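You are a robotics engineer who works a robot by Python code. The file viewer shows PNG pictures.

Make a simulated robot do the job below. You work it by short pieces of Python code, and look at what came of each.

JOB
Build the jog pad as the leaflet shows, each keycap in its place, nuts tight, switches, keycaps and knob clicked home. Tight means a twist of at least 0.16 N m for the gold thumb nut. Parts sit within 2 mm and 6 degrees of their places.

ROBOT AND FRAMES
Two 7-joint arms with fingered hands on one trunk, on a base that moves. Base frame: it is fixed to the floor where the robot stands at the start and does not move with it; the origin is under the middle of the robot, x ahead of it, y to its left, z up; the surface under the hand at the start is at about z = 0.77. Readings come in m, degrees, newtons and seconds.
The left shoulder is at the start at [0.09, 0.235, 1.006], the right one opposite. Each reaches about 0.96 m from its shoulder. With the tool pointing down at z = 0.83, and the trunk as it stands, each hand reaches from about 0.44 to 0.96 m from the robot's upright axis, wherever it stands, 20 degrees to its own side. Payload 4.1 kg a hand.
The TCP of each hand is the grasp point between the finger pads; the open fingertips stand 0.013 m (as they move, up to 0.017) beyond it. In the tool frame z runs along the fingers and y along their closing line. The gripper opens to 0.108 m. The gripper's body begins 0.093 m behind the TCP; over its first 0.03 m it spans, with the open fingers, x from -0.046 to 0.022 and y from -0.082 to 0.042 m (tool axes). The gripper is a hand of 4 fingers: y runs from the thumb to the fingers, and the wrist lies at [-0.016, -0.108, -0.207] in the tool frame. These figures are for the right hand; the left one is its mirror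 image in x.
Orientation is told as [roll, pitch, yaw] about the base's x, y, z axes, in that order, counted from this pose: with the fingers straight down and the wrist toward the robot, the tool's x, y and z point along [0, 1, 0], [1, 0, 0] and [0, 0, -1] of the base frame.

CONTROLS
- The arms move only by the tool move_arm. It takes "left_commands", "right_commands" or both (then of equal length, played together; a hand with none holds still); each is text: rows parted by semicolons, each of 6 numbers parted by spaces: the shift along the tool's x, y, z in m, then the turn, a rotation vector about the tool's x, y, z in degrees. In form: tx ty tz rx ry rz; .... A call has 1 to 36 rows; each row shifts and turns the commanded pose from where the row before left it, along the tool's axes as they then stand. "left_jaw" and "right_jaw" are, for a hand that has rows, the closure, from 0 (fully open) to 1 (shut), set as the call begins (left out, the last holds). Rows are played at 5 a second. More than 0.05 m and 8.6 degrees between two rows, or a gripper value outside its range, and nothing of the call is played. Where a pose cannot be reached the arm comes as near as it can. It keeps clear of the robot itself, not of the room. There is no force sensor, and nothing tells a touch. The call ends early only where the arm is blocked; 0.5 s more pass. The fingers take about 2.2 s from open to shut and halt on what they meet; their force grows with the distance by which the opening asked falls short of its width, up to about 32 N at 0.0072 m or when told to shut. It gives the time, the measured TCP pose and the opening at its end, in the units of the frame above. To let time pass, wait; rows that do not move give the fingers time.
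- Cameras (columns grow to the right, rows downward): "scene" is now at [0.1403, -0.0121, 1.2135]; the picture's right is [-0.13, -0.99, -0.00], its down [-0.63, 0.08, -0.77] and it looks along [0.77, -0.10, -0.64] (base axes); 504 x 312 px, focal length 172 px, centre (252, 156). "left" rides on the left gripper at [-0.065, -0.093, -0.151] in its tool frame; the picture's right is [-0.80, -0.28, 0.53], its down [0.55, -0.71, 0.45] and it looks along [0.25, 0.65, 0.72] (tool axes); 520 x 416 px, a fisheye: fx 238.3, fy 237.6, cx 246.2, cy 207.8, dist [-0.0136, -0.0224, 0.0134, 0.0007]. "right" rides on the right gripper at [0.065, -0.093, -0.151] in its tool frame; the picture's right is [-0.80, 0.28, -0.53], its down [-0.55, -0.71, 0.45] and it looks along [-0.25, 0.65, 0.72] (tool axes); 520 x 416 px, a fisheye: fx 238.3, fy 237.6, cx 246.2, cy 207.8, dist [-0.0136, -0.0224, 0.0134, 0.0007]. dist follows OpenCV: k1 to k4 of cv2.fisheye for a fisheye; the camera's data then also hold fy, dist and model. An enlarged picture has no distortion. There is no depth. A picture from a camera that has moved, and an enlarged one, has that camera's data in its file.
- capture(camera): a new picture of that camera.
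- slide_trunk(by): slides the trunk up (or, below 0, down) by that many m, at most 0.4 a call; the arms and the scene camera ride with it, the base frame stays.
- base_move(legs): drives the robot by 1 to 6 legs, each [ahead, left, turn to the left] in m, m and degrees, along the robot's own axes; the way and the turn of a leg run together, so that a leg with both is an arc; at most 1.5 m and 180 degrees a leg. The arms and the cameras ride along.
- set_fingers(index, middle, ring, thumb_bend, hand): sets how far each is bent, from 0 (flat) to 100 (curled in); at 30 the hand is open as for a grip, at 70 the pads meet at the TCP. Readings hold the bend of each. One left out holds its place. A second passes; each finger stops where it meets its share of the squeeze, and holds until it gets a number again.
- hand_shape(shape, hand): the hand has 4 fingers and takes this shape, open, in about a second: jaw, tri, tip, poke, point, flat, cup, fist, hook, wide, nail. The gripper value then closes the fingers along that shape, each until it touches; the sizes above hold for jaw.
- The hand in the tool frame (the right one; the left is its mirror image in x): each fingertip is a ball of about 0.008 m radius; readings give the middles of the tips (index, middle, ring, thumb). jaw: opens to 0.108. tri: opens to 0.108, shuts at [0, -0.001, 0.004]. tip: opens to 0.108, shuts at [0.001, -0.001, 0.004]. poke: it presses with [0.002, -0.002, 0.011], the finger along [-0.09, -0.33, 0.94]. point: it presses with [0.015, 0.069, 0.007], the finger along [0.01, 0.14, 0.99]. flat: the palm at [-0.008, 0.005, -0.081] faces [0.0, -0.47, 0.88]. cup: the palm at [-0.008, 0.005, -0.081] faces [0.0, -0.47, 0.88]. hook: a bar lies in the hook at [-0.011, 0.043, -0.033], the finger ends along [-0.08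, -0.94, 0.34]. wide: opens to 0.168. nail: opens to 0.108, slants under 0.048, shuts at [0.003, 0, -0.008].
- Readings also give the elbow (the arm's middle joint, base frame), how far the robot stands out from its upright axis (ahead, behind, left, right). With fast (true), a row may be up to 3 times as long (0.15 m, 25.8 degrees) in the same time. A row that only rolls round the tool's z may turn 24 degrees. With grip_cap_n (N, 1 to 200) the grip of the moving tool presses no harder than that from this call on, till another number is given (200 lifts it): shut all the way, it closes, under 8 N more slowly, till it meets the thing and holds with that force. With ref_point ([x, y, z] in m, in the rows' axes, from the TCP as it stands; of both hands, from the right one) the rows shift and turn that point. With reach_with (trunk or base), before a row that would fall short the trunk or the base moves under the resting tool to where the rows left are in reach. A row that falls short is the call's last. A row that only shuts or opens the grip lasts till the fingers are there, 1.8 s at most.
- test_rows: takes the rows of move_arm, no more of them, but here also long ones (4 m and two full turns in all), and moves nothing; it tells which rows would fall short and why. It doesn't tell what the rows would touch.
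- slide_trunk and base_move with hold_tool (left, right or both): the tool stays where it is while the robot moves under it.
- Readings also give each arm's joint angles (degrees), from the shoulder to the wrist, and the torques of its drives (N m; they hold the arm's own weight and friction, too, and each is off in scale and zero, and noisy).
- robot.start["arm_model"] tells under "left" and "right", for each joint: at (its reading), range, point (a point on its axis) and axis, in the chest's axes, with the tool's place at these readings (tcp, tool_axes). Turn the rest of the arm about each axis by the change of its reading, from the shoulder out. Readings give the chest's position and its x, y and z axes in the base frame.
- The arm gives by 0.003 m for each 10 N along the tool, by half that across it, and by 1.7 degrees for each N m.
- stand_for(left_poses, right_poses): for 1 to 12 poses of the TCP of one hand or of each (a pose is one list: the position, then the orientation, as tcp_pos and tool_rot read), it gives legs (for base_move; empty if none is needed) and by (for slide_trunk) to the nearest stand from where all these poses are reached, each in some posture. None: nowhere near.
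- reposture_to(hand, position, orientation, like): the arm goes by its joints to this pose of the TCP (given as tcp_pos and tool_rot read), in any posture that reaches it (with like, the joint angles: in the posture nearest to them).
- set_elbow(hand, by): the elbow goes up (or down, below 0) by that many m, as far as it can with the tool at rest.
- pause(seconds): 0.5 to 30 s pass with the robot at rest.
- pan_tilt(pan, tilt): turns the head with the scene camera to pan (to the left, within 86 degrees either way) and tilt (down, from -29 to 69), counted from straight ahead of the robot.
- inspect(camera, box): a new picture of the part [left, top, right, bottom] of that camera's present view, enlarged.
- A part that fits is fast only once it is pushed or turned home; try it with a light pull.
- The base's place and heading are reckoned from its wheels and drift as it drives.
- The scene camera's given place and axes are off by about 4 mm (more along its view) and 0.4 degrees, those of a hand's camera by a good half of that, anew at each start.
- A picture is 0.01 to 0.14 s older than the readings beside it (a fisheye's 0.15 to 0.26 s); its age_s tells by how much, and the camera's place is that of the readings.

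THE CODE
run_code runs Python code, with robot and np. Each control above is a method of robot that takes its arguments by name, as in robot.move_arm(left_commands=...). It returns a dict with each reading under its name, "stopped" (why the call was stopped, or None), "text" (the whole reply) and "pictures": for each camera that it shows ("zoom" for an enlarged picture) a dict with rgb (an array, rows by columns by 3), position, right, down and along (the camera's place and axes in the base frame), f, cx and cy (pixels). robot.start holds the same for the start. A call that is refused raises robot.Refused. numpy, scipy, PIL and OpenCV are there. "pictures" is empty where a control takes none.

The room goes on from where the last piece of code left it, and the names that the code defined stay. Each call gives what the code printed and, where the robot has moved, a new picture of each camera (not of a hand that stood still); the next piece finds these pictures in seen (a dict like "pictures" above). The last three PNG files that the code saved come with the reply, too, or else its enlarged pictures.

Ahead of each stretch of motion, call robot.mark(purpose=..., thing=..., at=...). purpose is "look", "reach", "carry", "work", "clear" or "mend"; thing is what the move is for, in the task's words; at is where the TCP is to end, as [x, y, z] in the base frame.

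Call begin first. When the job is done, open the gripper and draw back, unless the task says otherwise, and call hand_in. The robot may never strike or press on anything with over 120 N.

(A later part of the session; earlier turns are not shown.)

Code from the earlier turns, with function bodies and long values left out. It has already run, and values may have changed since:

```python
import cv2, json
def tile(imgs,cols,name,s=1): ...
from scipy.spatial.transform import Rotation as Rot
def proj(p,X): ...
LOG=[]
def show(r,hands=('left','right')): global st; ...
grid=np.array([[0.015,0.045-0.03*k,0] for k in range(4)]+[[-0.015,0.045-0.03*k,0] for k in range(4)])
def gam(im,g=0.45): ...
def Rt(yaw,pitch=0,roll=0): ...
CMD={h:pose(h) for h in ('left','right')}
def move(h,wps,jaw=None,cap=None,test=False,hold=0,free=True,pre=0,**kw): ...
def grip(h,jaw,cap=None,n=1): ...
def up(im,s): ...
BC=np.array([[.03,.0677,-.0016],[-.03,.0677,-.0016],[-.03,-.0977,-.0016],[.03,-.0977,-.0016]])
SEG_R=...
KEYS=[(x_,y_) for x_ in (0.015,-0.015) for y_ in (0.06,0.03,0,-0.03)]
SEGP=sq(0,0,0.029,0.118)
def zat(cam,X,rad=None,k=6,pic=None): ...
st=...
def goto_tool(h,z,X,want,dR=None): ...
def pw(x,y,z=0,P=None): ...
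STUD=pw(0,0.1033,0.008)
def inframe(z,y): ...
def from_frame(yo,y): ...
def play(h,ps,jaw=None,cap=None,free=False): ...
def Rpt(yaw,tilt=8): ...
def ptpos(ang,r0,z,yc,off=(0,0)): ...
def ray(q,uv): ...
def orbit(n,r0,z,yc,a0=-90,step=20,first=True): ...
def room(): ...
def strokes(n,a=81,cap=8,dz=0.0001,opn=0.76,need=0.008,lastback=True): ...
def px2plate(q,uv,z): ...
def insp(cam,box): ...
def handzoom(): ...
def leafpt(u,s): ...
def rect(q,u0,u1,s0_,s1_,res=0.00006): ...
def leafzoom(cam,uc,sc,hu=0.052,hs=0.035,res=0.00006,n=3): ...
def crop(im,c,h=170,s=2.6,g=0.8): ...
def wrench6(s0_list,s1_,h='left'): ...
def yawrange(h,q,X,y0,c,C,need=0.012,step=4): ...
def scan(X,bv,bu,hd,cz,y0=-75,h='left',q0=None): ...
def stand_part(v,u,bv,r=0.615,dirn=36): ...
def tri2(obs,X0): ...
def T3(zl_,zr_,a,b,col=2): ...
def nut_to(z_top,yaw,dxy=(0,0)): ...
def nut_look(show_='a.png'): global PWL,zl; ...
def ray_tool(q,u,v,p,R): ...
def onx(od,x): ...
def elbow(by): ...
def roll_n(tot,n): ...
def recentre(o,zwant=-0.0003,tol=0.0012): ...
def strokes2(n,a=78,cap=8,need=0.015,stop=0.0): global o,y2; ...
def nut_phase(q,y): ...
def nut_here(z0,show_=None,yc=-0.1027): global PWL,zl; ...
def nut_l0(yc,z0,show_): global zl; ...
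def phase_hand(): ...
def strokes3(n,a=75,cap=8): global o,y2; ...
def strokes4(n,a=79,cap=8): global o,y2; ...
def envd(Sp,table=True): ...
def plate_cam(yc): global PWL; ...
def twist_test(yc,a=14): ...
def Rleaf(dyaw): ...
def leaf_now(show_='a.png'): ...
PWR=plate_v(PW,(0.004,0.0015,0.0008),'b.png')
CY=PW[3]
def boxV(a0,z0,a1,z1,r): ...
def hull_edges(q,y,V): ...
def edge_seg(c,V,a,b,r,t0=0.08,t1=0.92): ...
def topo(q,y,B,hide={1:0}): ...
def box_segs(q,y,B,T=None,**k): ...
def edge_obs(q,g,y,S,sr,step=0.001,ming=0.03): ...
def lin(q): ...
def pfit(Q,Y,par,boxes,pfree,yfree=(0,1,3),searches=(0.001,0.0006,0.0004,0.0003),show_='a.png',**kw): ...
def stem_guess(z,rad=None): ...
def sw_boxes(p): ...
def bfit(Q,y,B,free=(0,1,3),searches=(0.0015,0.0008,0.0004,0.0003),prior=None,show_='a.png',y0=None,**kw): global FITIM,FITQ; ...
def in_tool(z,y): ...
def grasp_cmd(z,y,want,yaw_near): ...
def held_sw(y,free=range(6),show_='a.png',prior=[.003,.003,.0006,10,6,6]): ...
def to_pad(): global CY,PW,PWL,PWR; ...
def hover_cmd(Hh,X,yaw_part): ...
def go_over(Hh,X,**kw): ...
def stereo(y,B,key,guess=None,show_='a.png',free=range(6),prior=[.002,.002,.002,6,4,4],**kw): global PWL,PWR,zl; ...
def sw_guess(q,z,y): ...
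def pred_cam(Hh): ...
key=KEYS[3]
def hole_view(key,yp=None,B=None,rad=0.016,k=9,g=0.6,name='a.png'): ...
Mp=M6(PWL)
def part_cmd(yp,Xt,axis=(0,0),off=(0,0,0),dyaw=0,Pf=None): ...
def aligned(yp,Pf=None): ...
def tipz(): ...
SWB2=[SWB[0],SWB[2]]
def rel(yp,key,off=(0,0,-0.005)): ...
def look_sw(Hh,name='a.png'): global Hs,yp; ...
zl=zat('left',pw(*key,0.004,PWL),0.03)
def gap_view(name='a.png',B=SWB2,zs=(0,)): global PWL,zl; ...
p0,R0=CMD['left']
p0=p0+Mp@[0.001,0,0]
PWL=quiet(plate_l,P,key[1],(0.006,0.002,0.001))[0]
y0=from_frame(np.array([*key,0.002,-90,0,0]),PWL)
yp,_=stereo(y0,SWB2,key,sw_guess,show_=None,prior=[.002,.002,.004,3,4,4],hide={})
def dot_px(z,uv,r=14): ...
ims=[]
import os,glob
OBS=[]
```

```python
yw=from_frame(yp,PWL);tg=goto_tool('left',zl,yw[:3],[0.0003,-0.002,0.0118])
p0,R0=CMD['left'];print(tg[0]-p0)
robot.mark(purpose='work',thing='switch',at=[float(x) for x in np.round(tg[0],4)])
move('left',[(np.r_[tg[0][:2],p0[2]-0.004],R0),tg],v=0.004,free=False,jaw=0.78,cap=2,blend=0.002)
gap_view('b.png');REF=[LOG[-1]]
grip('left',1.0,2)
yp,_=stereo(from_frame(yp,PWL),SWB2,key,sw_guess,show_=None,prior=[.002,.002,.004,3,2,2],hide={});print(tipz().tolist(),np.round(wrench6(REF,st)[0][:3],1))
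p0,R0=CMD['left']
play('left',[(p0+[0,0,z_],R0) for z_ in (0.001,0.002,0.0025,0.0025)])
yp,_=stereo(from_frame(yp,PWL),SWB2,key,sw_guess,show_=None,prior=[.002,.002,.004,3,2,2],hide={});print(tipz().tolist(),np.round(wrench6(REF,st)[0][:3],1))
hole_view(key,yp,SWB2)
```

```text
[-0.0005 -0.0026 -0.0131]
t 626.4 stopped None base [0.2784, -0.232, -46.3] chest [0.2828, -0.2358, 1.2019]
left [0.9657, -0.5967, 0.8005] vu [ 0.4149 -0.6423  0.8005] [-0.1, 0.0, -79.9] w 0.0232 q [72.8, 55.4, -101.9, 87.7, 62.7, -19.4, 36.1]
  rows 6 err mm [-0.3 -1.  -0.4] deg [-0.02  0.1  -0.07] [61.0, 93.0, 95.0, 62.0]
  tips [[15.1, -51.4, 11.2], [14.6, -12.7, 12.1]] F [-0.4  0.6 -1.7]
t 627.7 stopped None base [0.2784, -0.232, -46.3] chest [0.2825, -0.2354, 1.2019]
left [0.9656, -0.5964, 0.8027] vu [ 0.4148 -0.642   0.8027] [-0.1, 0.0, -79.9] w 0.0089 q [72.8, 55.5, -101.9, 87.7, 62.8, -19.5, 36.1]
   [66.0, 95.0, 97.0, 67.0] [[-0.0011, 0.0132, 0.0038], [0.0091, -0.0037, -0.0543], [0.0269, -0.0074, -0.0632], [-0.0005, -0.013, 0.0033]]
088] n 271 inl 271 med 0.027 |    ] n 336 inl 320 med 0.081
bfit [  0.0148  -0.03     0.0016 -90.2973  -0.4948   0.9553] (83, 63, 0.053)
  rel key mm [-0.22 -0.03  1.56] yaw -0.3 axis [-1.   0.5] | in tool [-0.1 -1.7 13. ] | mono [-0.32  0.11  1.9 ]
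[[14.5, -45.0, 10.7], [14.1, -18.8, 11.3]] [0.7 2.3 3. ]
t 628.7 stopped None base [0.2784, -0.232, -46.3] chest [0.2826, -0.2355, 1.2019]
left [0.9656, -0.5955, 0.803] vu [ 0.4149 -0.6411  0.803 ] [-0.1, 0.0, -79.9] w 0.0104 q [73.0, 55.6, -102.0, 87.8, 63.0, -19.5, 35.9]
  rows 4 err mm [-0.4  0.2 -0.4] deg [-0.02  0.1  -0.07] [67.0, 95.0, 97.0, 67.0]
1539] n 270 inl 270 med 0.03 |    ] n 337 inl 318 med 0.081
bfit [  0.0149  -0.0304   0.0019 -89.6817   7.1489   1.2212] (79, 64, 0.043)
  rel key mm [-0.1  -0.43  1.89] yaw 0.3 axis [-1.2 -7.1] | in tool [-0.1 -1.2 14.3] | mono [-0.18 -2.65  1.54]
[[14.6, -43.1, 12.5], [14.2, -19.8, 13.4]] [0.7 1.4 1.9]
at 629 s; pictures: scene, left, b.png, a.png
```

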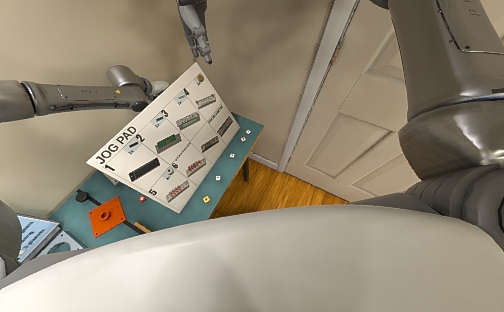

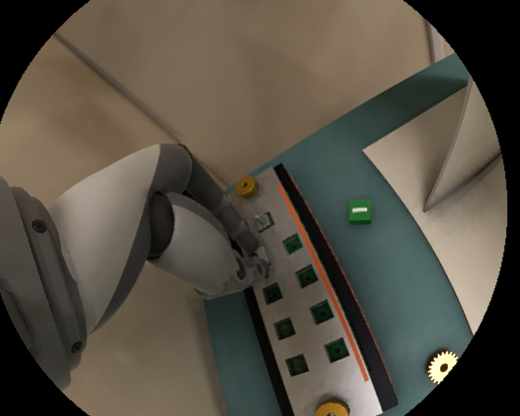

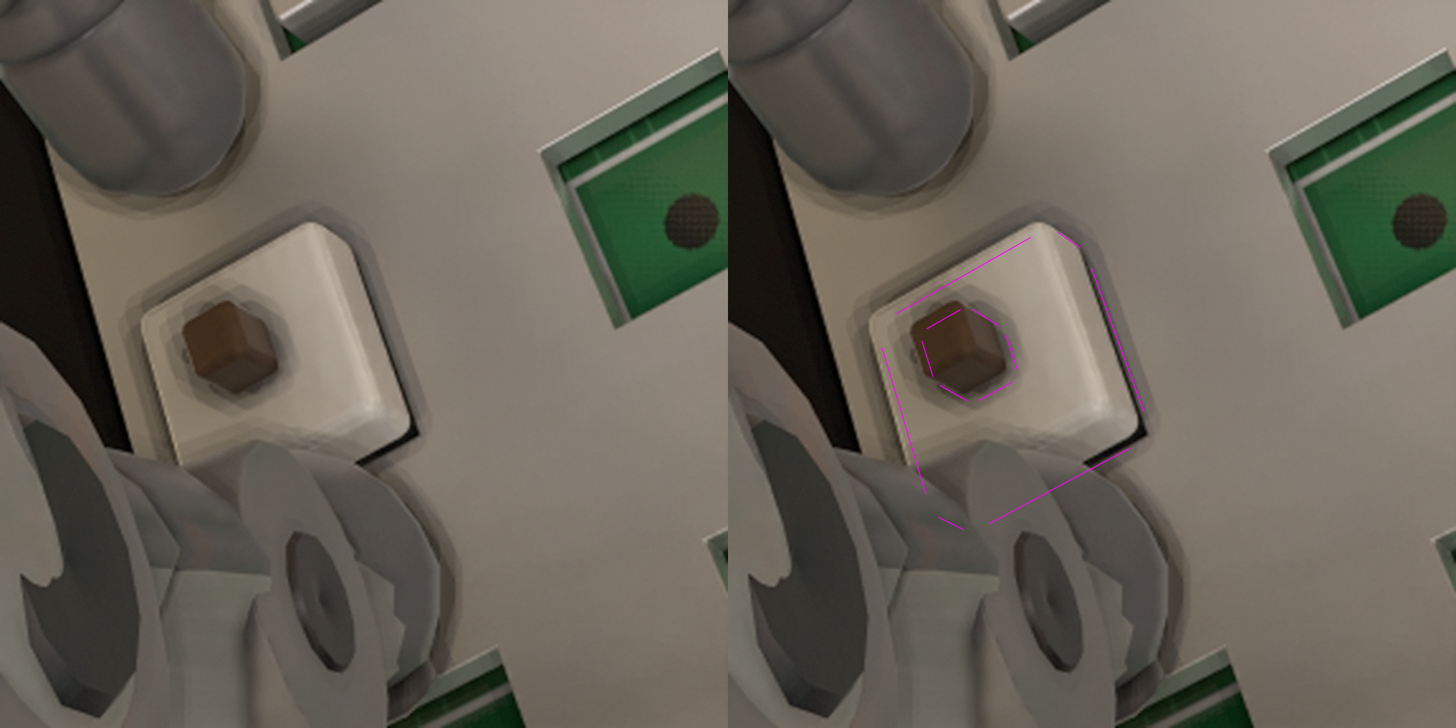

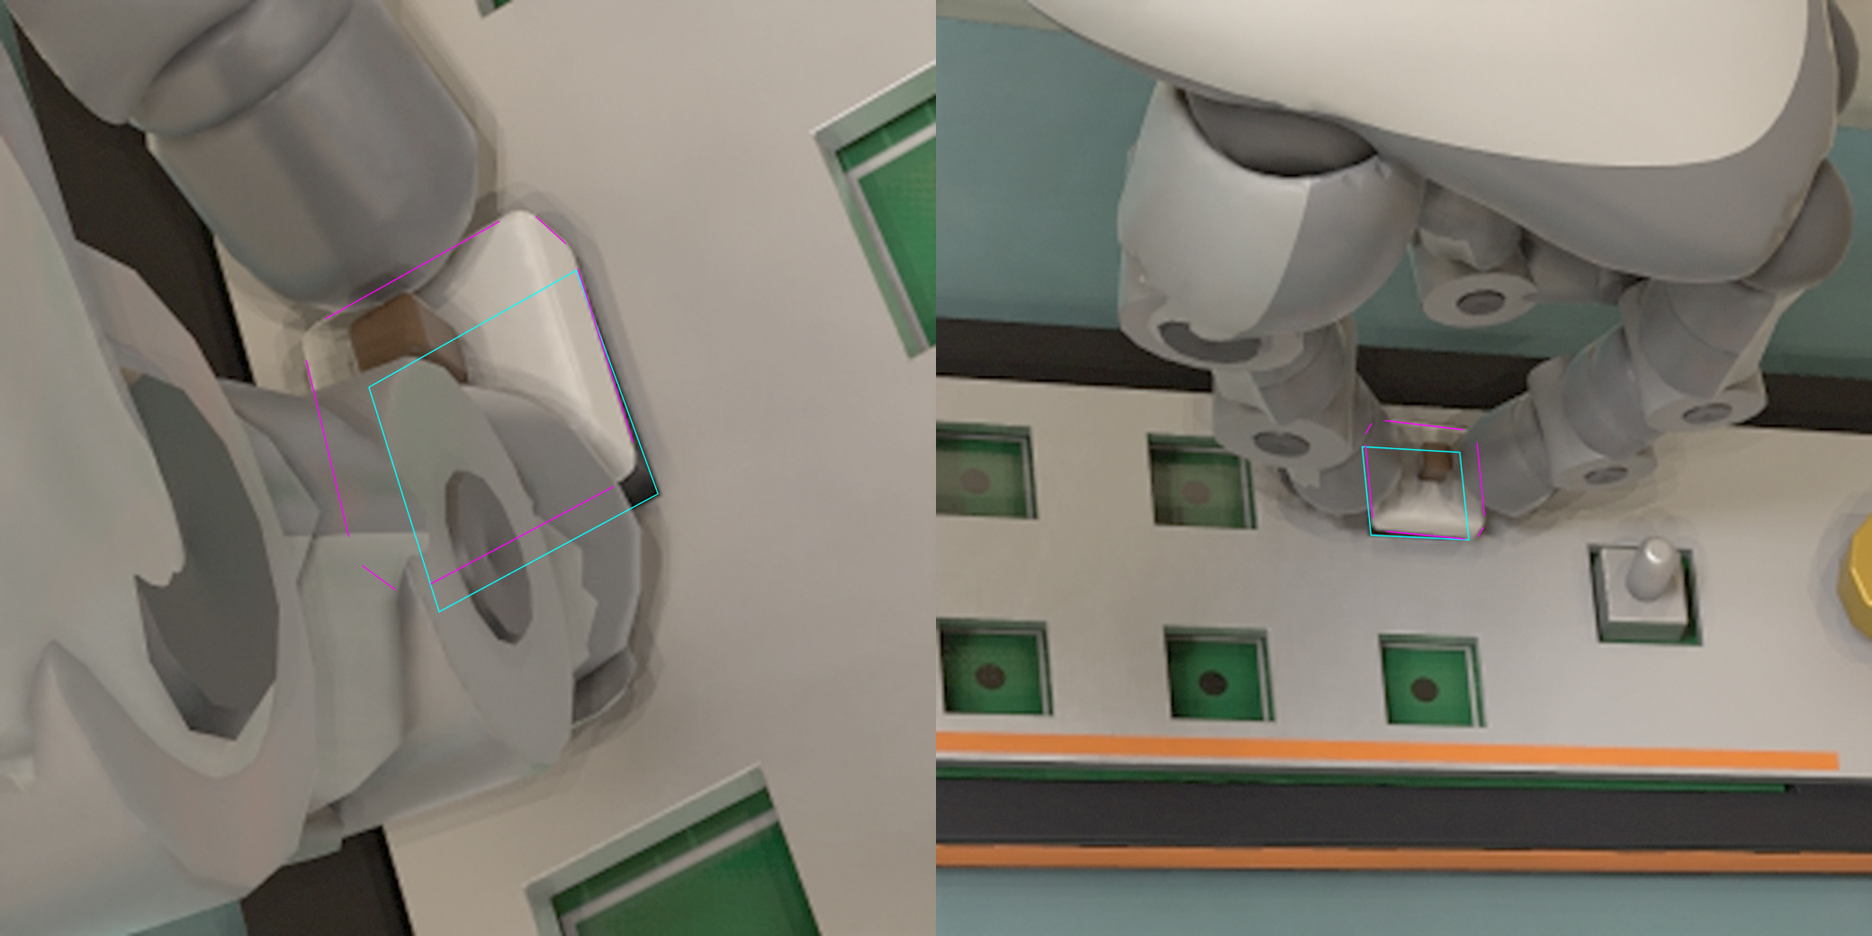

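```python
pg_=p0+Mp@[0.0004,0.0005,-0.003];Rg_=Rot.from_rotvec(Mp@[-1.5,0,0],degrees=True).as_matrix()@R0
grip('left',0.8,3)
play('left',[(p0,R0),(pg_+[0,0,0.001],Rg_),(pg_,Rg_),(pg_,Rg_)]);REF=[LOG[-1]]
def look_seat():
    global yp
    yp,H_=stereo(from_frame(np.array([*key,0.0015,-90,0,0]),PWL),SWB2,key,sw_guess,show_=None,prior=[.002,.002,.004,3,3,3],hide={});print('  tips',tipz().tolist(),'F',np.round(wrench6(REF,st)[0][:3],1));return H_
look_seat()
grip('left',1.0,3);look_seat();hole_view(key,yp,SWB2,name='b.png')
p0,R0=CMD['left']
play('left',[(p0+[0,0,z_],R0) for z_ in (0.001,0.002,0.0025,0.0025)])
Hs=look_seat();hole_view(key,yp,SWB2)
```

```text
t 629.7 stopped None base [0.2784, -0.232, -46.3] chest [0.2828, -0.2357, 1.2019]
left [0.9656, -0.5959, 0.8028] vu [ 0.4149 -0.6415  0.8028] [-0.1, 0.0, -79.9] w 0.0199 q [72.9, 55.6, -101.9, 87.8, 62.9, -19.5, 36.0]
   [61.0, 93.0, 95.0, 62.0] [[0.0006, 0.0177, 0.0052], [0.0095, -0.0036, -0.0521], [0.027, -0.0066, -0.0603], [0.0006, -0.0195, 0.0036]]
t 630.7 stopped None base [0.2784, -0.232, -46.3] chest [0.2822, -0.2355, 1.202]
left [0.9665, -0.5959, 0.7989] vu [ 0.4158 -0.6416  0.7989] [-0.1, -1.6, -79.8] w 0.0203 q [70.8, 56.0, -100.1, 87.8, 59.2, -18.7, 37.7]
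  rows 4 err mm [ 0.1 -0.7  1. ] deg [-0.11  0.02  0.04] [61.0, 93.0, 95.0, 62.0]
1264] n 273 inl 272 med 0.03 |    ] n 335 inl 318 med 0.084
bfit [  0.0149  -0.0298   0.0018 -89.064    0.309    0.2169] (125, 117, 0.041)
  rel key mm [-0.07  0.18  1.8 ] yaw 0.9 axis [-0.2 -0.3] | in tool [-0.7 -1.9 11.2] | mono [ 0.07 -0.09  1.38]
  tips [[17.1, -49.2, 8.2], [15.6, -12.0, 8.9]] F [0. 0. 0.]
t 632.0 stopped None base [0.2784, -0.232, -46.3] chest [0.2823, -0.2355, 1.2019]
left [0.9654, -0.596, 0.7992] vu [ 0.4147 -0.6416  0.7992] [-0.1, -1.6, -79.8] w 0.009 q [70.8, 56.0, -100.1, 87.8, 59.2, -18.7, 37.7]
   [66.0, 95.0, 97.0, 66.0] [[-0.0008, 0.0121, 0.0052], [0.0096, -0.0035, -0.0544], [0.0268, -0.0065, -0.0631], [0.0001, -0.015, 0.0045]]
88 ] n 270 inl 270 med 0.027 |    ] n 342 inl 318 med 0.084
bfit [  0.0149  -0.0297   0.0014 -90.0891  -0.018    1.0519] (95, 74, 0.06)
  rel key mm [-0.13  0.27  1.36] yaw -0.1 axis [-1.1  0. ] | in tool [-0.5 -2.4 11.9] | mono [-0.02  0.02  1.01]
  tips [[15.2, -44.0, 8.4], [15.0, -16.9, 8.5]] F [ 0.2 -0.6  0.1]
t 633.0 stopped None base [0.2784, -0.232, -46.3] chest [0.2827, -0.2357, 1.2019]
left [0.9658, -0.5955, 0.7996] vu [ 0.4151 -0.6411  0.7996] [-0.1, -1.6, -79.8] w 0.0083 q [70.9, 56.1, -100.0, 88.0, 59.2, -18.7, 37.7]
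  rows 4 err mm [-0.6 -0.3 -0.8] deg [-0.11  0.02  0.04] [65.0, 97.0, 99.0, 66.0]
069] n 273 inl 272 med 0.027 |    ] n 342 inl 314 med 0.086
bfit [  0.0148  -0.0296   0.0016 -89.9047   0.8352   2.333 ] (91, 61, 0.047)
  rel key mm [-0.25  0.38  1.62] yaw 0.1 axis [-2.3 -0.8] | in tool [-0.4 -2.1 12.1] | mono [-0.23  0.33  1.58]
  tips [[15.0, -43.7, 8.9], [15.1, -15.4, 10.0]] F [ 1.1  0.5 -1.6]
at 633 s; pictures: scene, b.png, a.png
```

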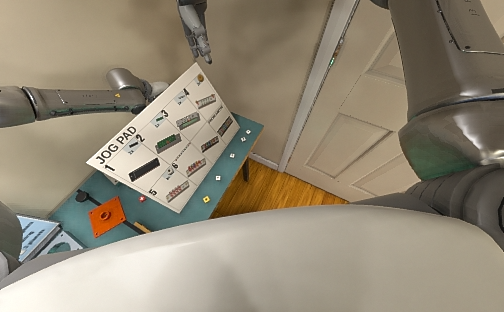

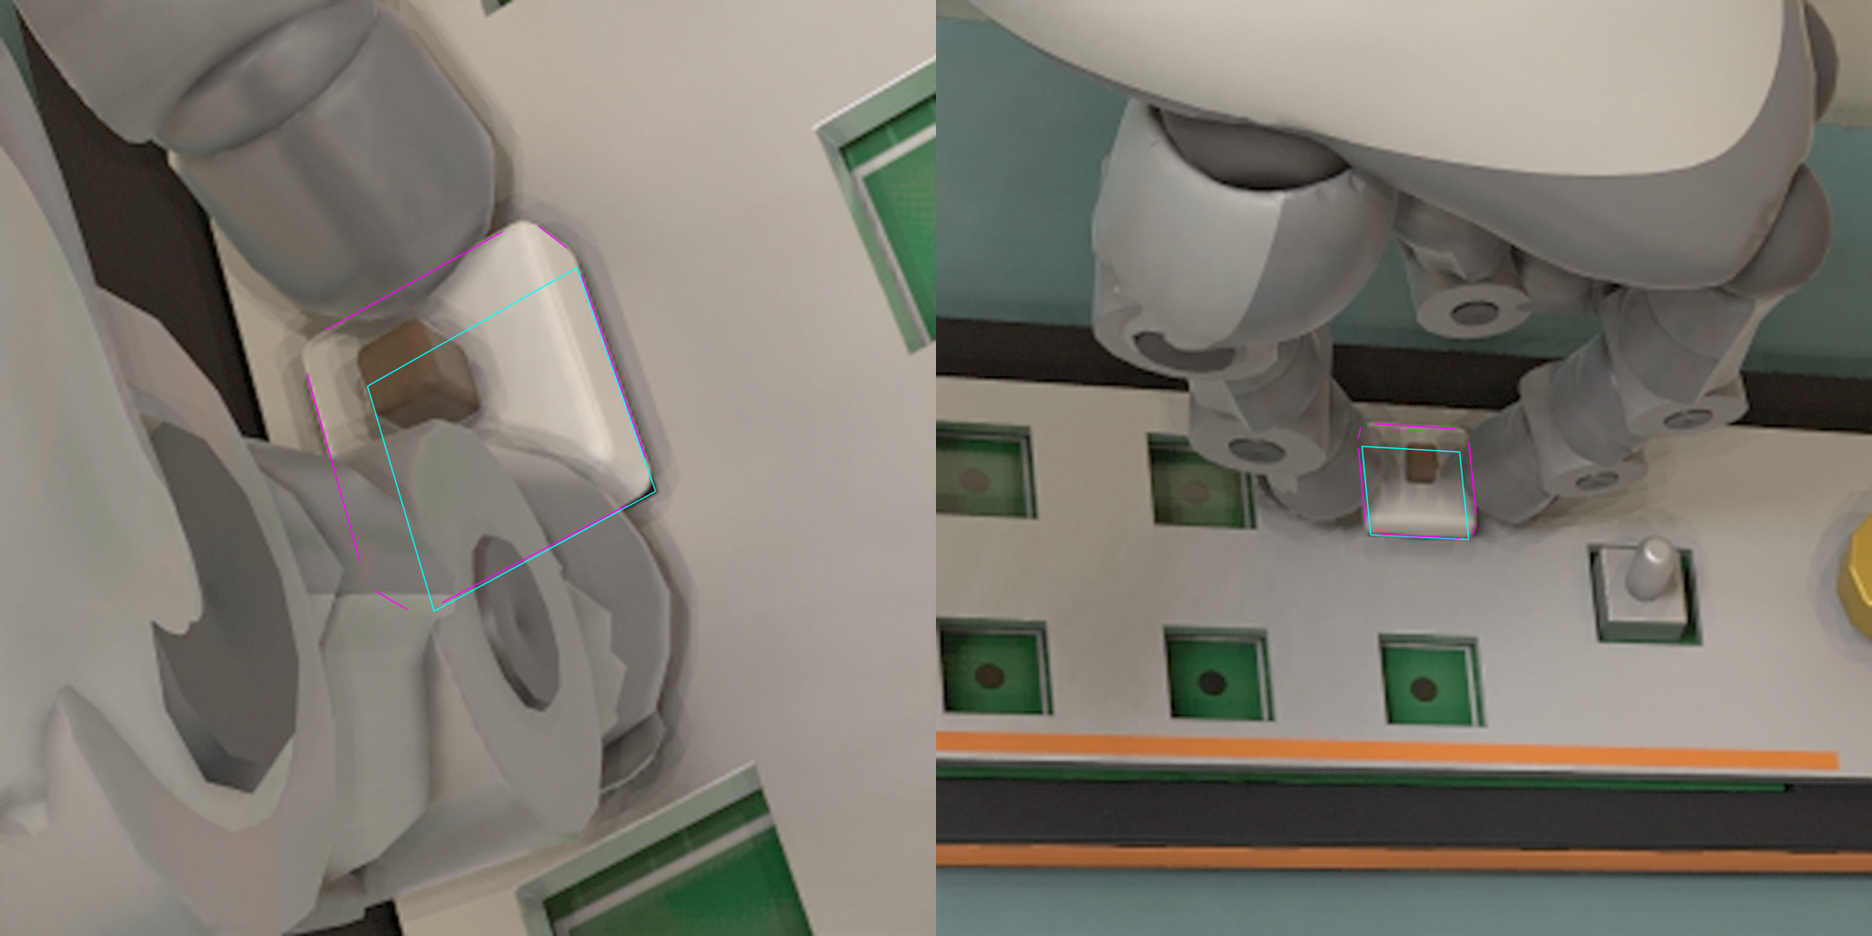

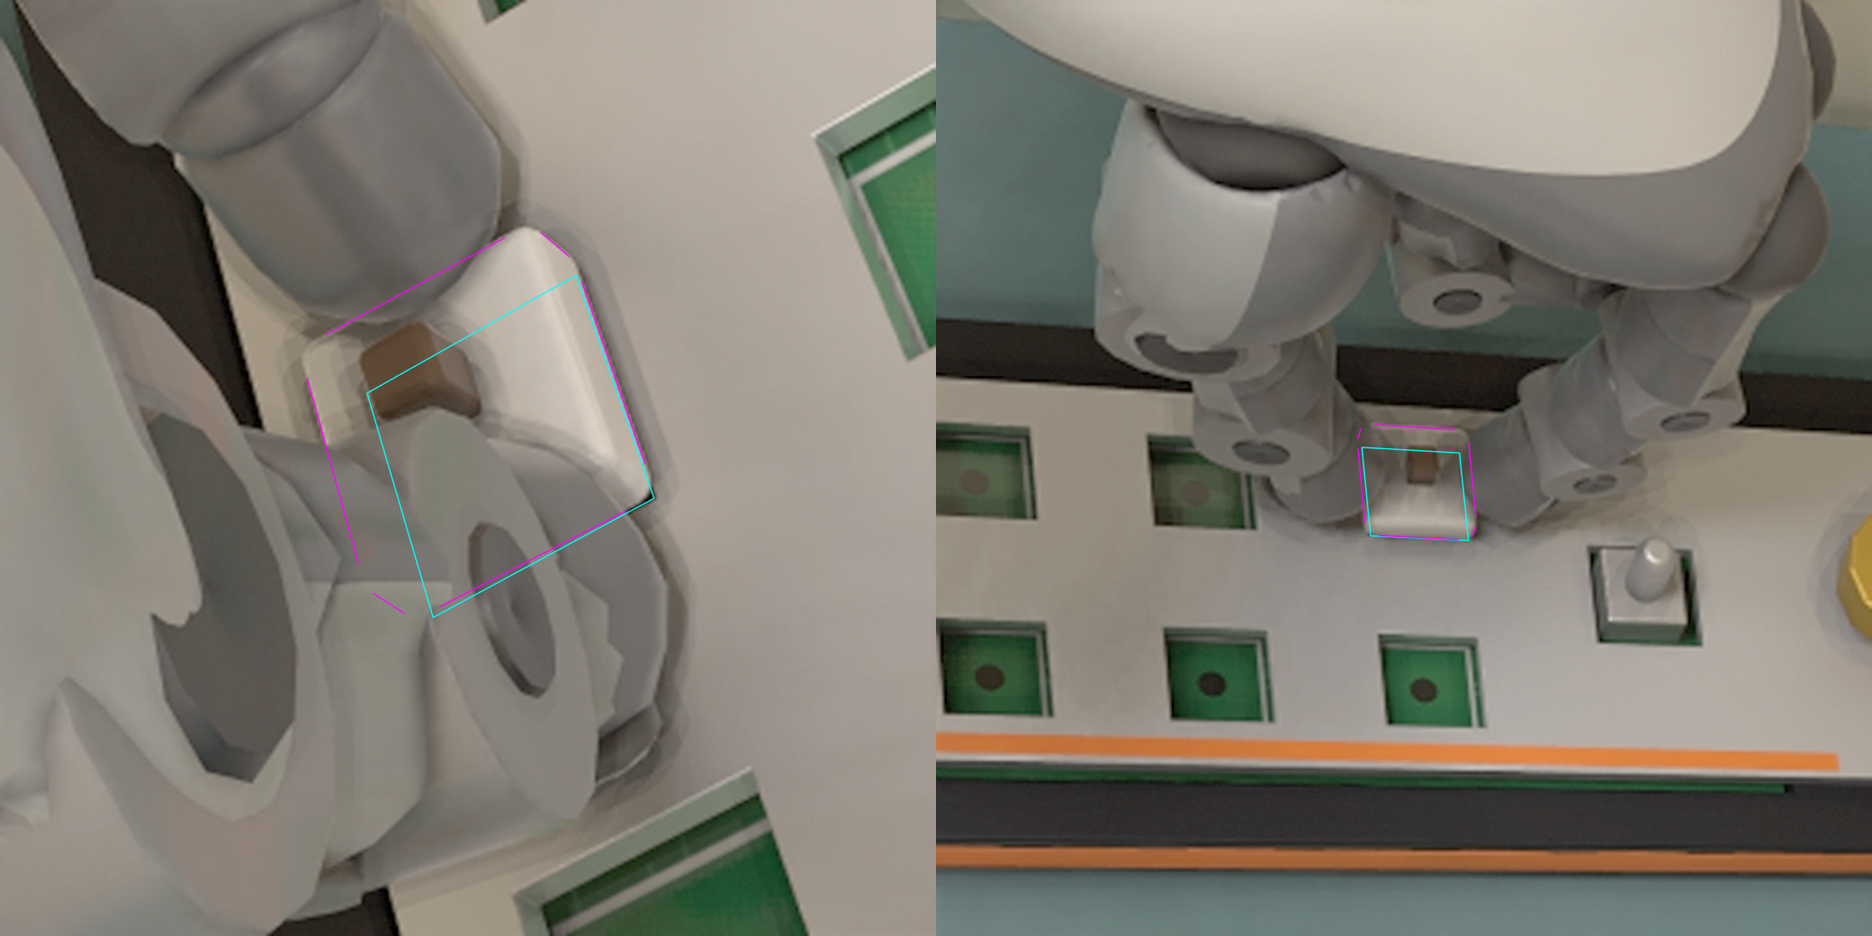

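```python
play('left',[(p0+[0,0,z_],R0) for z_ in (0.0035,0.0045,0.0045)])
Hs=look_seat();hole_view(key,yp,SWB2)
```

```text
t 634.1 stopped None base [0.2784, -0.232, -46.3] chest [0.2826, -0.2358, 1.2019]
left [0.9669, -0.5968, 0.8033] vu [ 0.4161 -0.6426  0.8033] [-0.1, -1.6, -79.8] w 0.0055 q [71.1, 56.3, -100.0, 88.2, 59.3, -18.9, 37.7]
  rows 3 err mm [ 0.5 -1.6  0.9] deg [-0.11  0.02  0.04] [67.0, 97.0, 99.0, 67.0]
601] n 273 inl 272 med 0.032 |    ] n 338 inl 317 med 0.085
bfit [  0.0222  -0.0338   0.0082 -84.5536   4.1493  -8.7459] (25, 17, 0.071)
  rel key mm [ 7.25 -3.77  8.15] yaw 5.4 axis [ 9.1 -3.3] | in tool [6.6 2.2 7.9] | mono [ 9.34 -4.08  7.81]
  tips [[14.9, -41.8, 11.2], [13.9, -19.3, 12.5]] F [ 0.6 -1.6 -2.8]
at 634 s; pictures: scene, a.png
```

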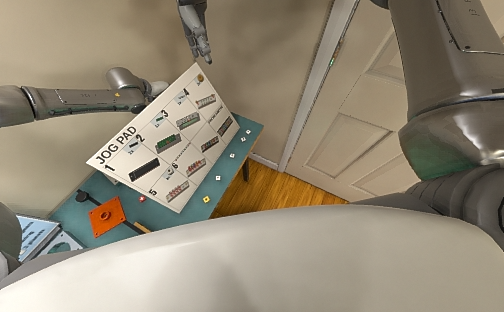

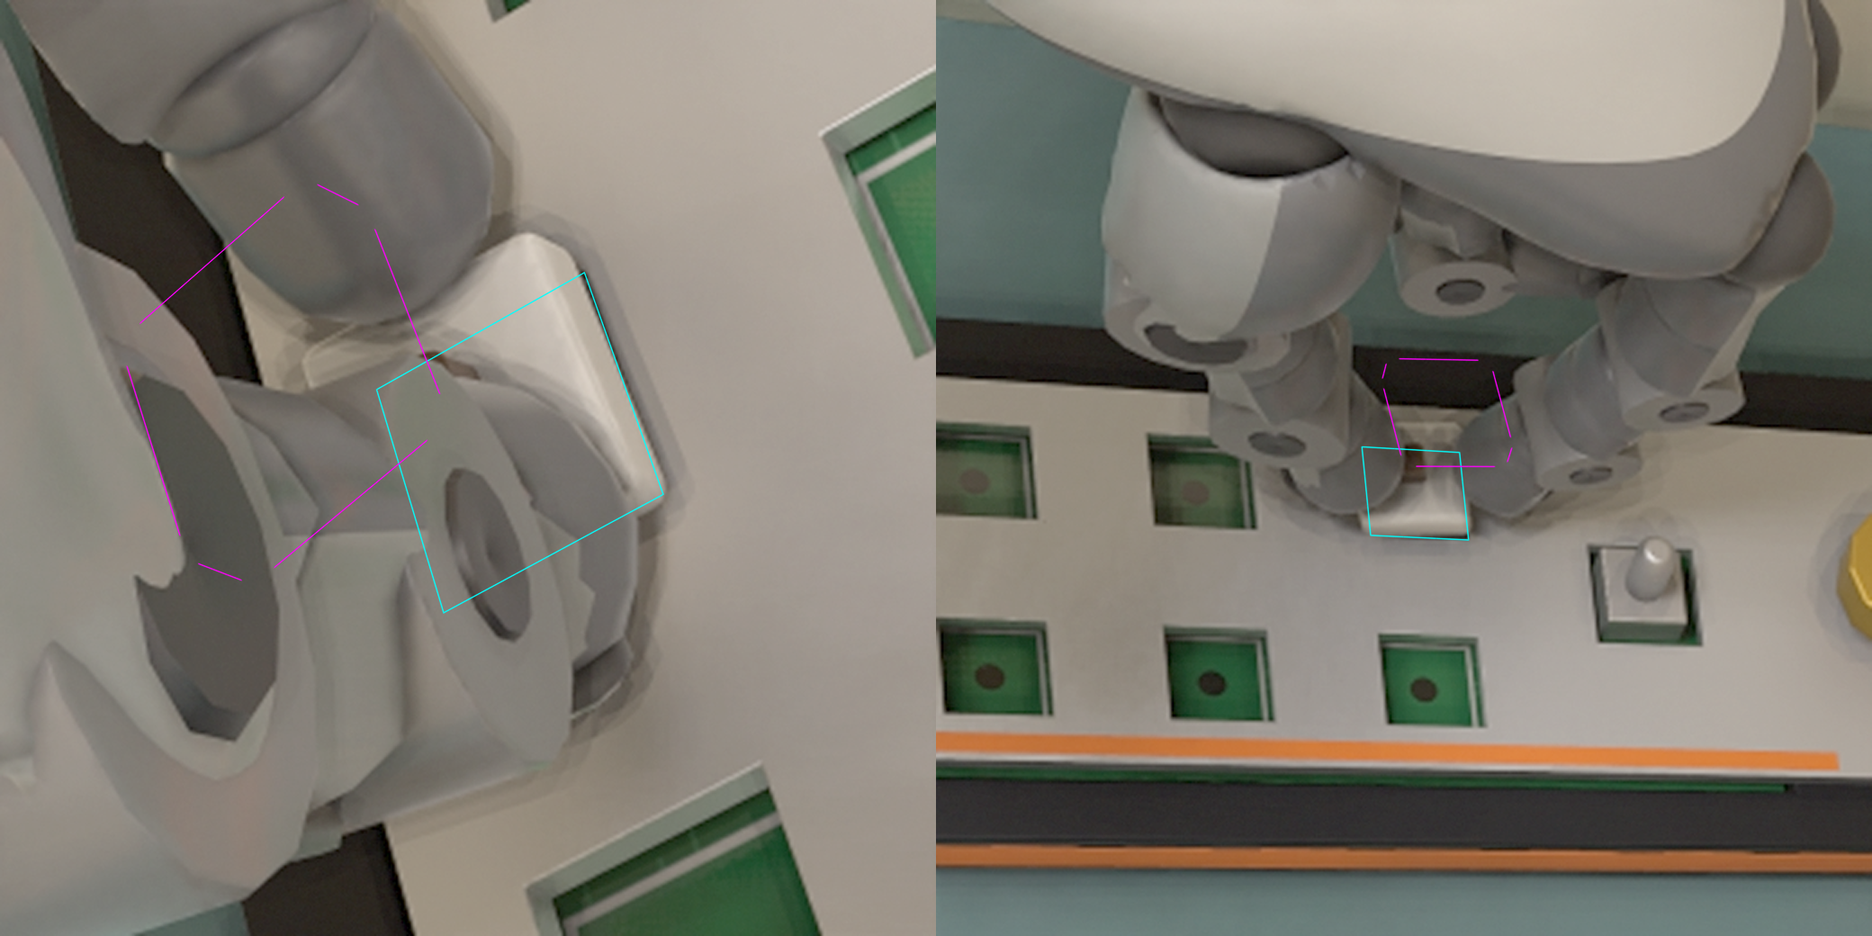

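```python
p1,R1=CMD['left']
robot.mark(purpose='reach',thing='switch',at=[float(x) for x in np.round(p1+[0,0,0.022],4)])
grip('left',0.8,5)
move('left',[(p1+[0,0,0.022],Rt(CY-88))],v=0.012,free=False)
show(robot.hand_shape(shape='nail',hand='left'),('left',));print(st['left_fingertips'],st['left_bend'])
grip('left',0.76,5)
look_seat()
ims=[up(gam(zat('left',pw(*key,0.02,PWL),0.05)['rgb'],0.8),2),up(gam(zat('right',pw(*key,0.02,PWR),0.05)['rgb'],0.8),2)];tile(ims,2,'a.png',0.9)
```

```text
t 635.5 stopped None base [0.2784, -0.232, -46.3] chest [0.2828, -0.2357, 1.2019]
left [0.966, -0.5952, 0.8016] vu [ 0.4153 -0.6409  0.8016] [-0.1, -1.6, -79.8] w 0.024 q [71.0, 56.3, -100.0, 88.2, 59.3, -18.9, 37.8]
   [61.0, 94.0, 95.0, 61.0] [[-0.0002, 0.0195, 0.0038], [0.0086, -0.0044, -0.0514], [0.0271, -0.0075, -0.0601], [0.0009, -0.019, 0.0021]]
t 636.8 stopped None base [0.2784, -0.232, -46.3] chest [0.2823, -0.2369, 1.2043]
left [0.9665, -0.5958, 0.8234] vu [ 0.4158 -0.6415  0.8234] [-0.1, -0.3, -79.8] w 0.0222 q [75.5, 57.0, -103.5, 89.8, 63.9, -19.5, 36.6]
  rows 4 err mm [ 0.1 -0.6 -1. ] deg [-0.31  0.05  0.03] [61.0, 93.0, 95.0, 61.0]
t 637.7 stopped None base [0.2784, -0.232, -46.3] chest [0.2824, -0.2369, 1.2042]
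left [0.9669, -0.5959, 0.8232] vu [ 0.4162 -0.6417  0.8232] [-0.1, -0.3, -79.8] w 0.1015 q [75.5, 57.0, -103.5, 89.8, 64.0, -19.5, 36.5]
[[0.0, 0.0604, 0.003], [0.0091, -0.0045, -0.0507], [0.0271, -0.0075, -0.0601], [0.0065, -0.0596, 0.0025]] [31.0, 93.0, 95.0, 31.0]
t 639.9 stopped None base [0.2784, -0.232, -46.3] chest [0.2824, -0.2369, 1.2042]
left [0.9669, -0.5959, 0.8232] vu [ 0.4162 -0.6417  0.8232] [-0.1, -0.3, -79.8] w 0.0266 q [75.5, 57.0, -103.5, 89.8, 64.0, -19.5, 36.5]
   [71.0, 93.0, 95.0, 30.0] [[-0.0022, 0.0176, -0.008], [0.0088, -0.0033, -0.0515], [0.0271, -0.0075, -0.0601], [0.0002, -0.023, -0.0094]]
397] n 281 inl 256 med 0.031 |    ] n 357 inl 353 med 0.081
bfit [  0.0152  -0.03     0.0013 -89.4506  -0.307   -0.2751] (134, 123, 0.031)
  rel key mm [ 0.19 -0.04  1.27] yaw 0.5 axis [0.3 0.3] | in tool [-0.2 -1.4 35.8] | mono [ 0.19 -0.01  1.34]
  tips [[14.6, -49.1, 45.0], [15.4, -8.4, 46.4]] F [ 1.7  1.4 -2.8]
at 640 s; pictures: scene, left, a.png
```

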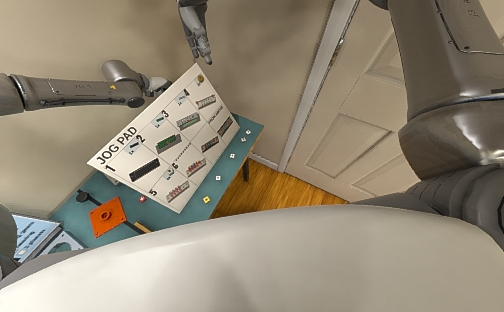

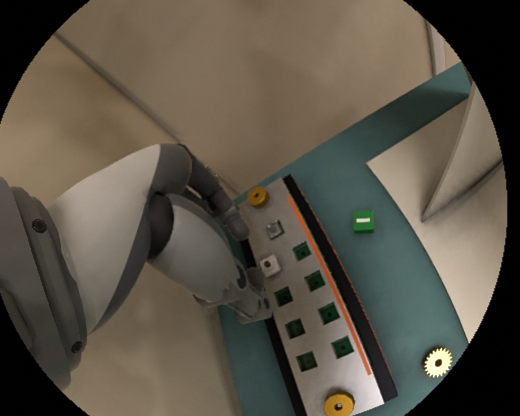

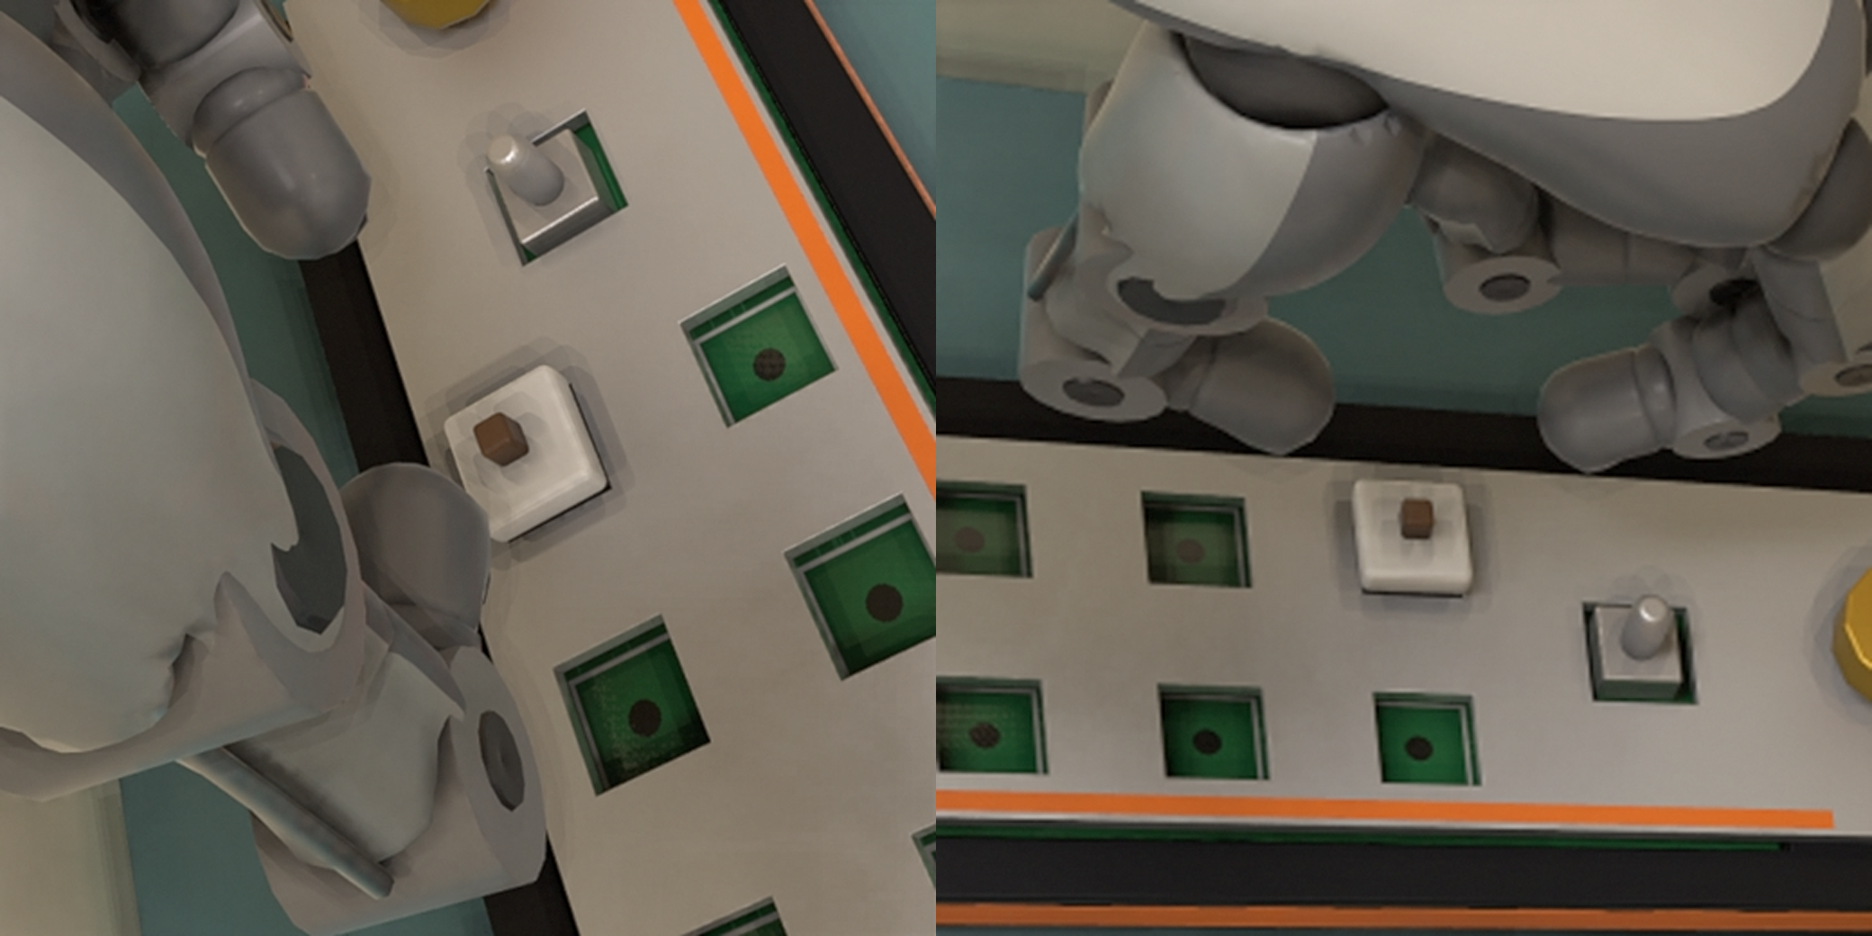

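```python
p0,R0=CMD['left'];t_=tipz();mid=t_.mean(0)/1000
d=Mp@[key[0]-mid[0],key[1]-mid[1],0.0098-mid[2]];print(d)
robot.mark(purpose='reach',thing='switch',at=[float(x) for x in np.round(p0+d,4)])
REF=[LOG[-1]]
move('left',[(p0+d+[0,0,0.008],R0),(p0+d,R0)],v=0.008,free=False,hold=1,blend=0.004)
look_seat();hole_view(key,yp,SWB2)
```

```text
[ 0.0005 -0.0013 -0.0359]
t 641.6 stopped None base [0.2784, -0.232, -46.3] chest [0.2824, -0.237, 1.2042]
left [0.9673, -0.5973, 0.7891] vu [ 0.4164 -0.6431  0.7891] [-0.1, -0.2, -79.8] w 0.0264 q [71.6, 54.3, -102.5, 85.7, 61.6, -17.8, 36.6]
  rows 8 err mm [ 0.4 -0.8  0.6] deg [-0.21  0.06  0.03] [70.0, 93.0, 95.0, 30.0]
471] n 255 inl 249 med 0.029 |    ] n 335 inl 299 med 0.084
bfit [  0.0152  -0.0299   0.0013 -89.3312   0.0461   0.3668] (125, 121, 0.034)
  rel key mm [0.16 0.05 1.33] yaw 0.7 axis [-0.4 -0.1] | in tool [-1.  -3.1  0.6] | mono [0.04 0.19 1.55]
  tips [[15.6, -54.4, 10.2], [15.7, -12.3, 10.9]] F [-0.4 -1.  -0.8]
at 642 s; pictures: scene, left, a.png
```

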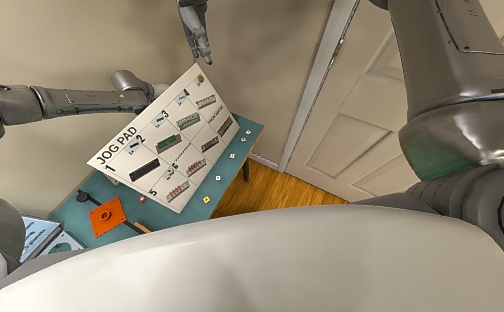

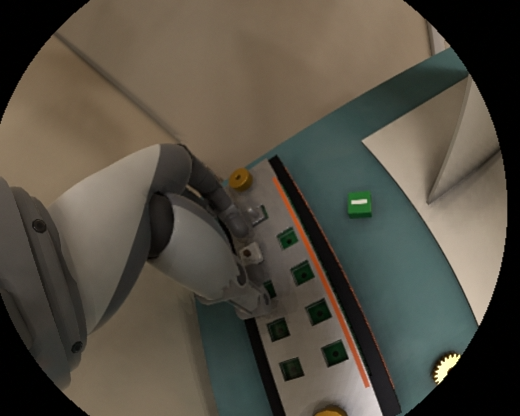

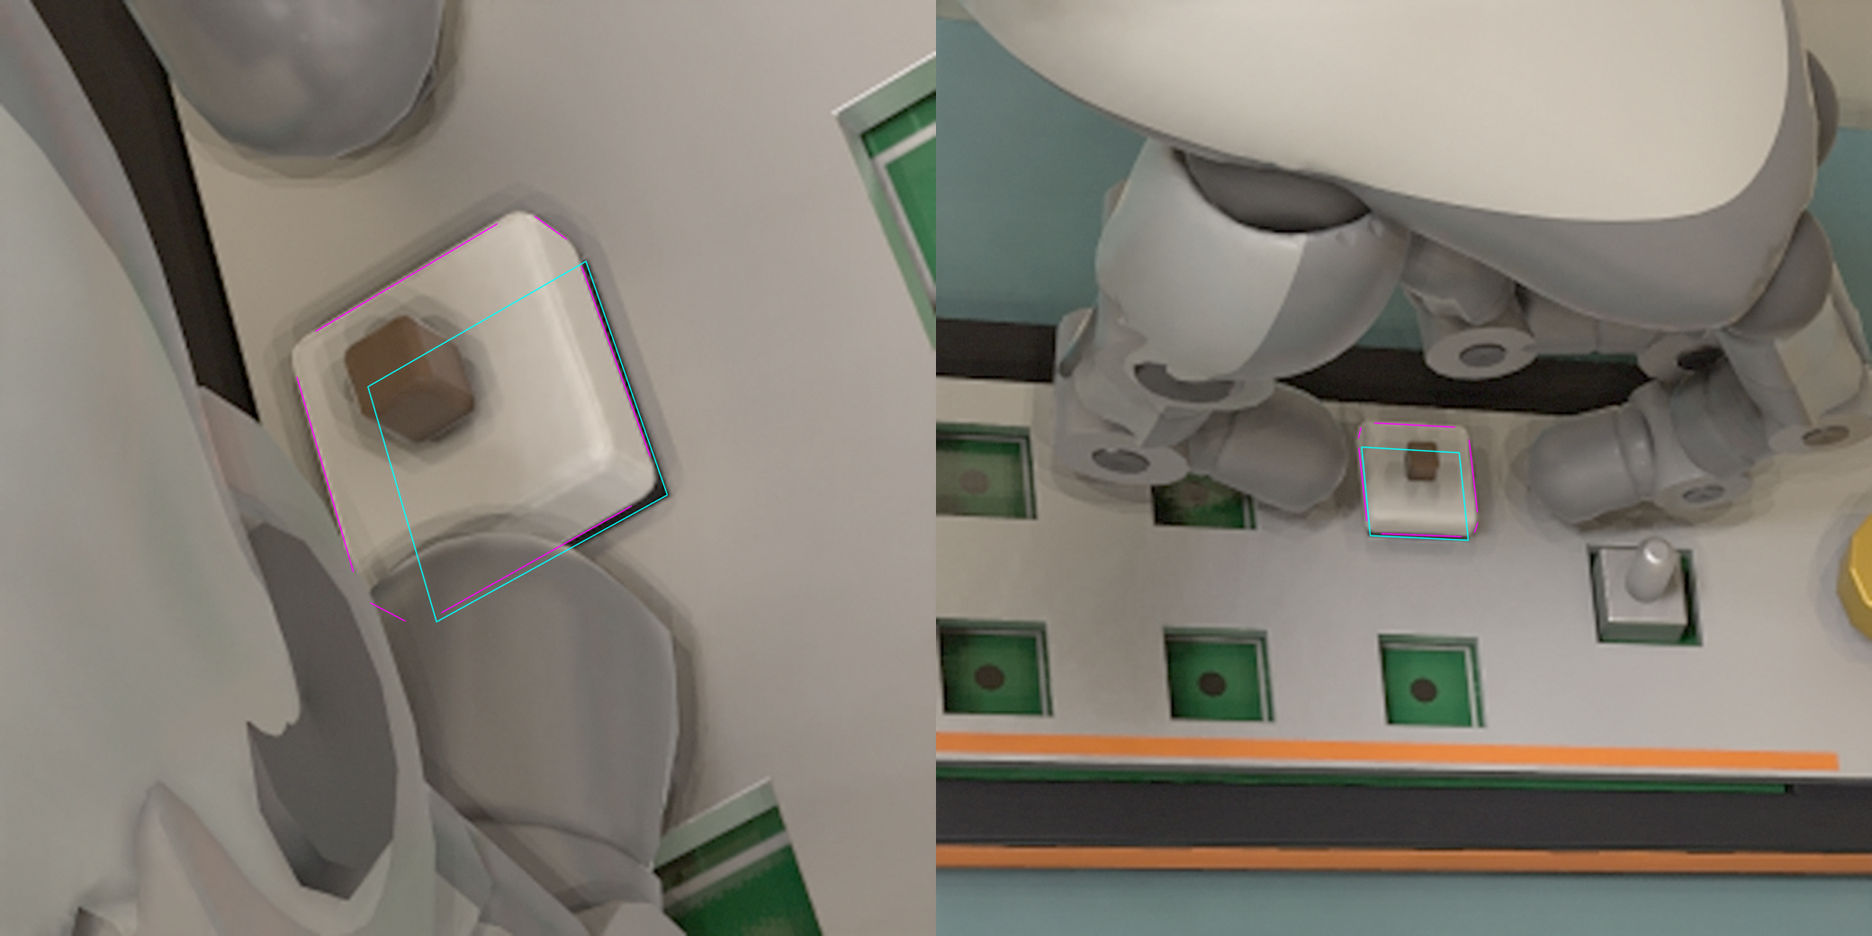

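```python
p0,R0=CMD['left'];REF=[LOG[-1]]
robot.mark(purpose='work',thing='switch',at=[float(x) for x in np.round(p0+[0,0,0.001],4)])
pg_=p0+Mp@[0,0.002,-0.0024]
play('left',[(pg_+[0,0,0.001],R0),(pg_,R0),(pg_,R0)]);look_seat()
grip('left',1.0,4);look_seat();hole_view(key,yp,SWB2)
```

```text
t 642.5 stopped None base [0.2784, -0.232, -46.3] chest [0.2822, -0.2368, 1.2043]
left [0.9663, -0.5966, 0.7869] vu [ 0.4155 -0.6423  0.7869] [-0.1, -0.3, -79.8] w 0.0269 q [71.1, 54.4, -102.1, 85.9, 60.8, -17.9, 37.1]
  rows 3 err mm [-0.3 -2.1  0.8] deg [-0.31  0.05  0.03] [70.0, 93.0, 95.0, 30.0]
755] n 253 inl 247 med 0.028 |    ] n 332 inl 301 med 0.088
bfit [  0.0151  -0.03     0.0015 -89.2755  -0.2908   0.1475] (129, 118, 0.035)
  rel key mm [0.12 0.02 1.48] yaw 0.7 axis [-0.2  0.3] | in tool [-0.4 -1.2 -1.5] | mono [0.13 0.04 1.52]
  tips [[14.5, -51.7, 7.6], [15.0, -10.4, 8.9]] F [-0.3  1.5  3.5]
t 644.0 stopped None base [0.2784, -0.232, -46.3] chest [0.2822, -0.2368, 1.2042]
left [0.966, -0.5965, 0.7864] vu [ 0.4152 -0.6422  0.7864] [-0.1, -0.3, -79.8] w 0.0139 q [71.1, 54.3, -102.1, 85.9, 60.8, -17.9, 37.0]
   [72.0, 96.0, 98.0, 30.0] [[-0.0015, 0.0139, -0.0087], [0.0093, -0.0043, -0.0567], [0.0266, -0.0075, -0.0649], [-0.0014, -0.0141, -0.009]]
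645] n 248 inl 247 med 0.027 |    ] n 337 inl 308 med 0.086
bfit [  0.0151  -0.0303   0.0012 -90.1603   0.1375   1.0954] (89, 71, 0.048)
  rel key mm [ 0.07 -0.29  1.18] yaw -0.2 axis [-1.1 -0.1] | in tool [-0.2 -0.8 -1.8] | mono [ 0.53 -1.36 -0.27]
  tips [[14.4, -45.0, 8.1], [13.4, -17.0, 8.4]] F [0.1 0.4 1.7]
at 644 s; pictures: scene, left, a.png
```

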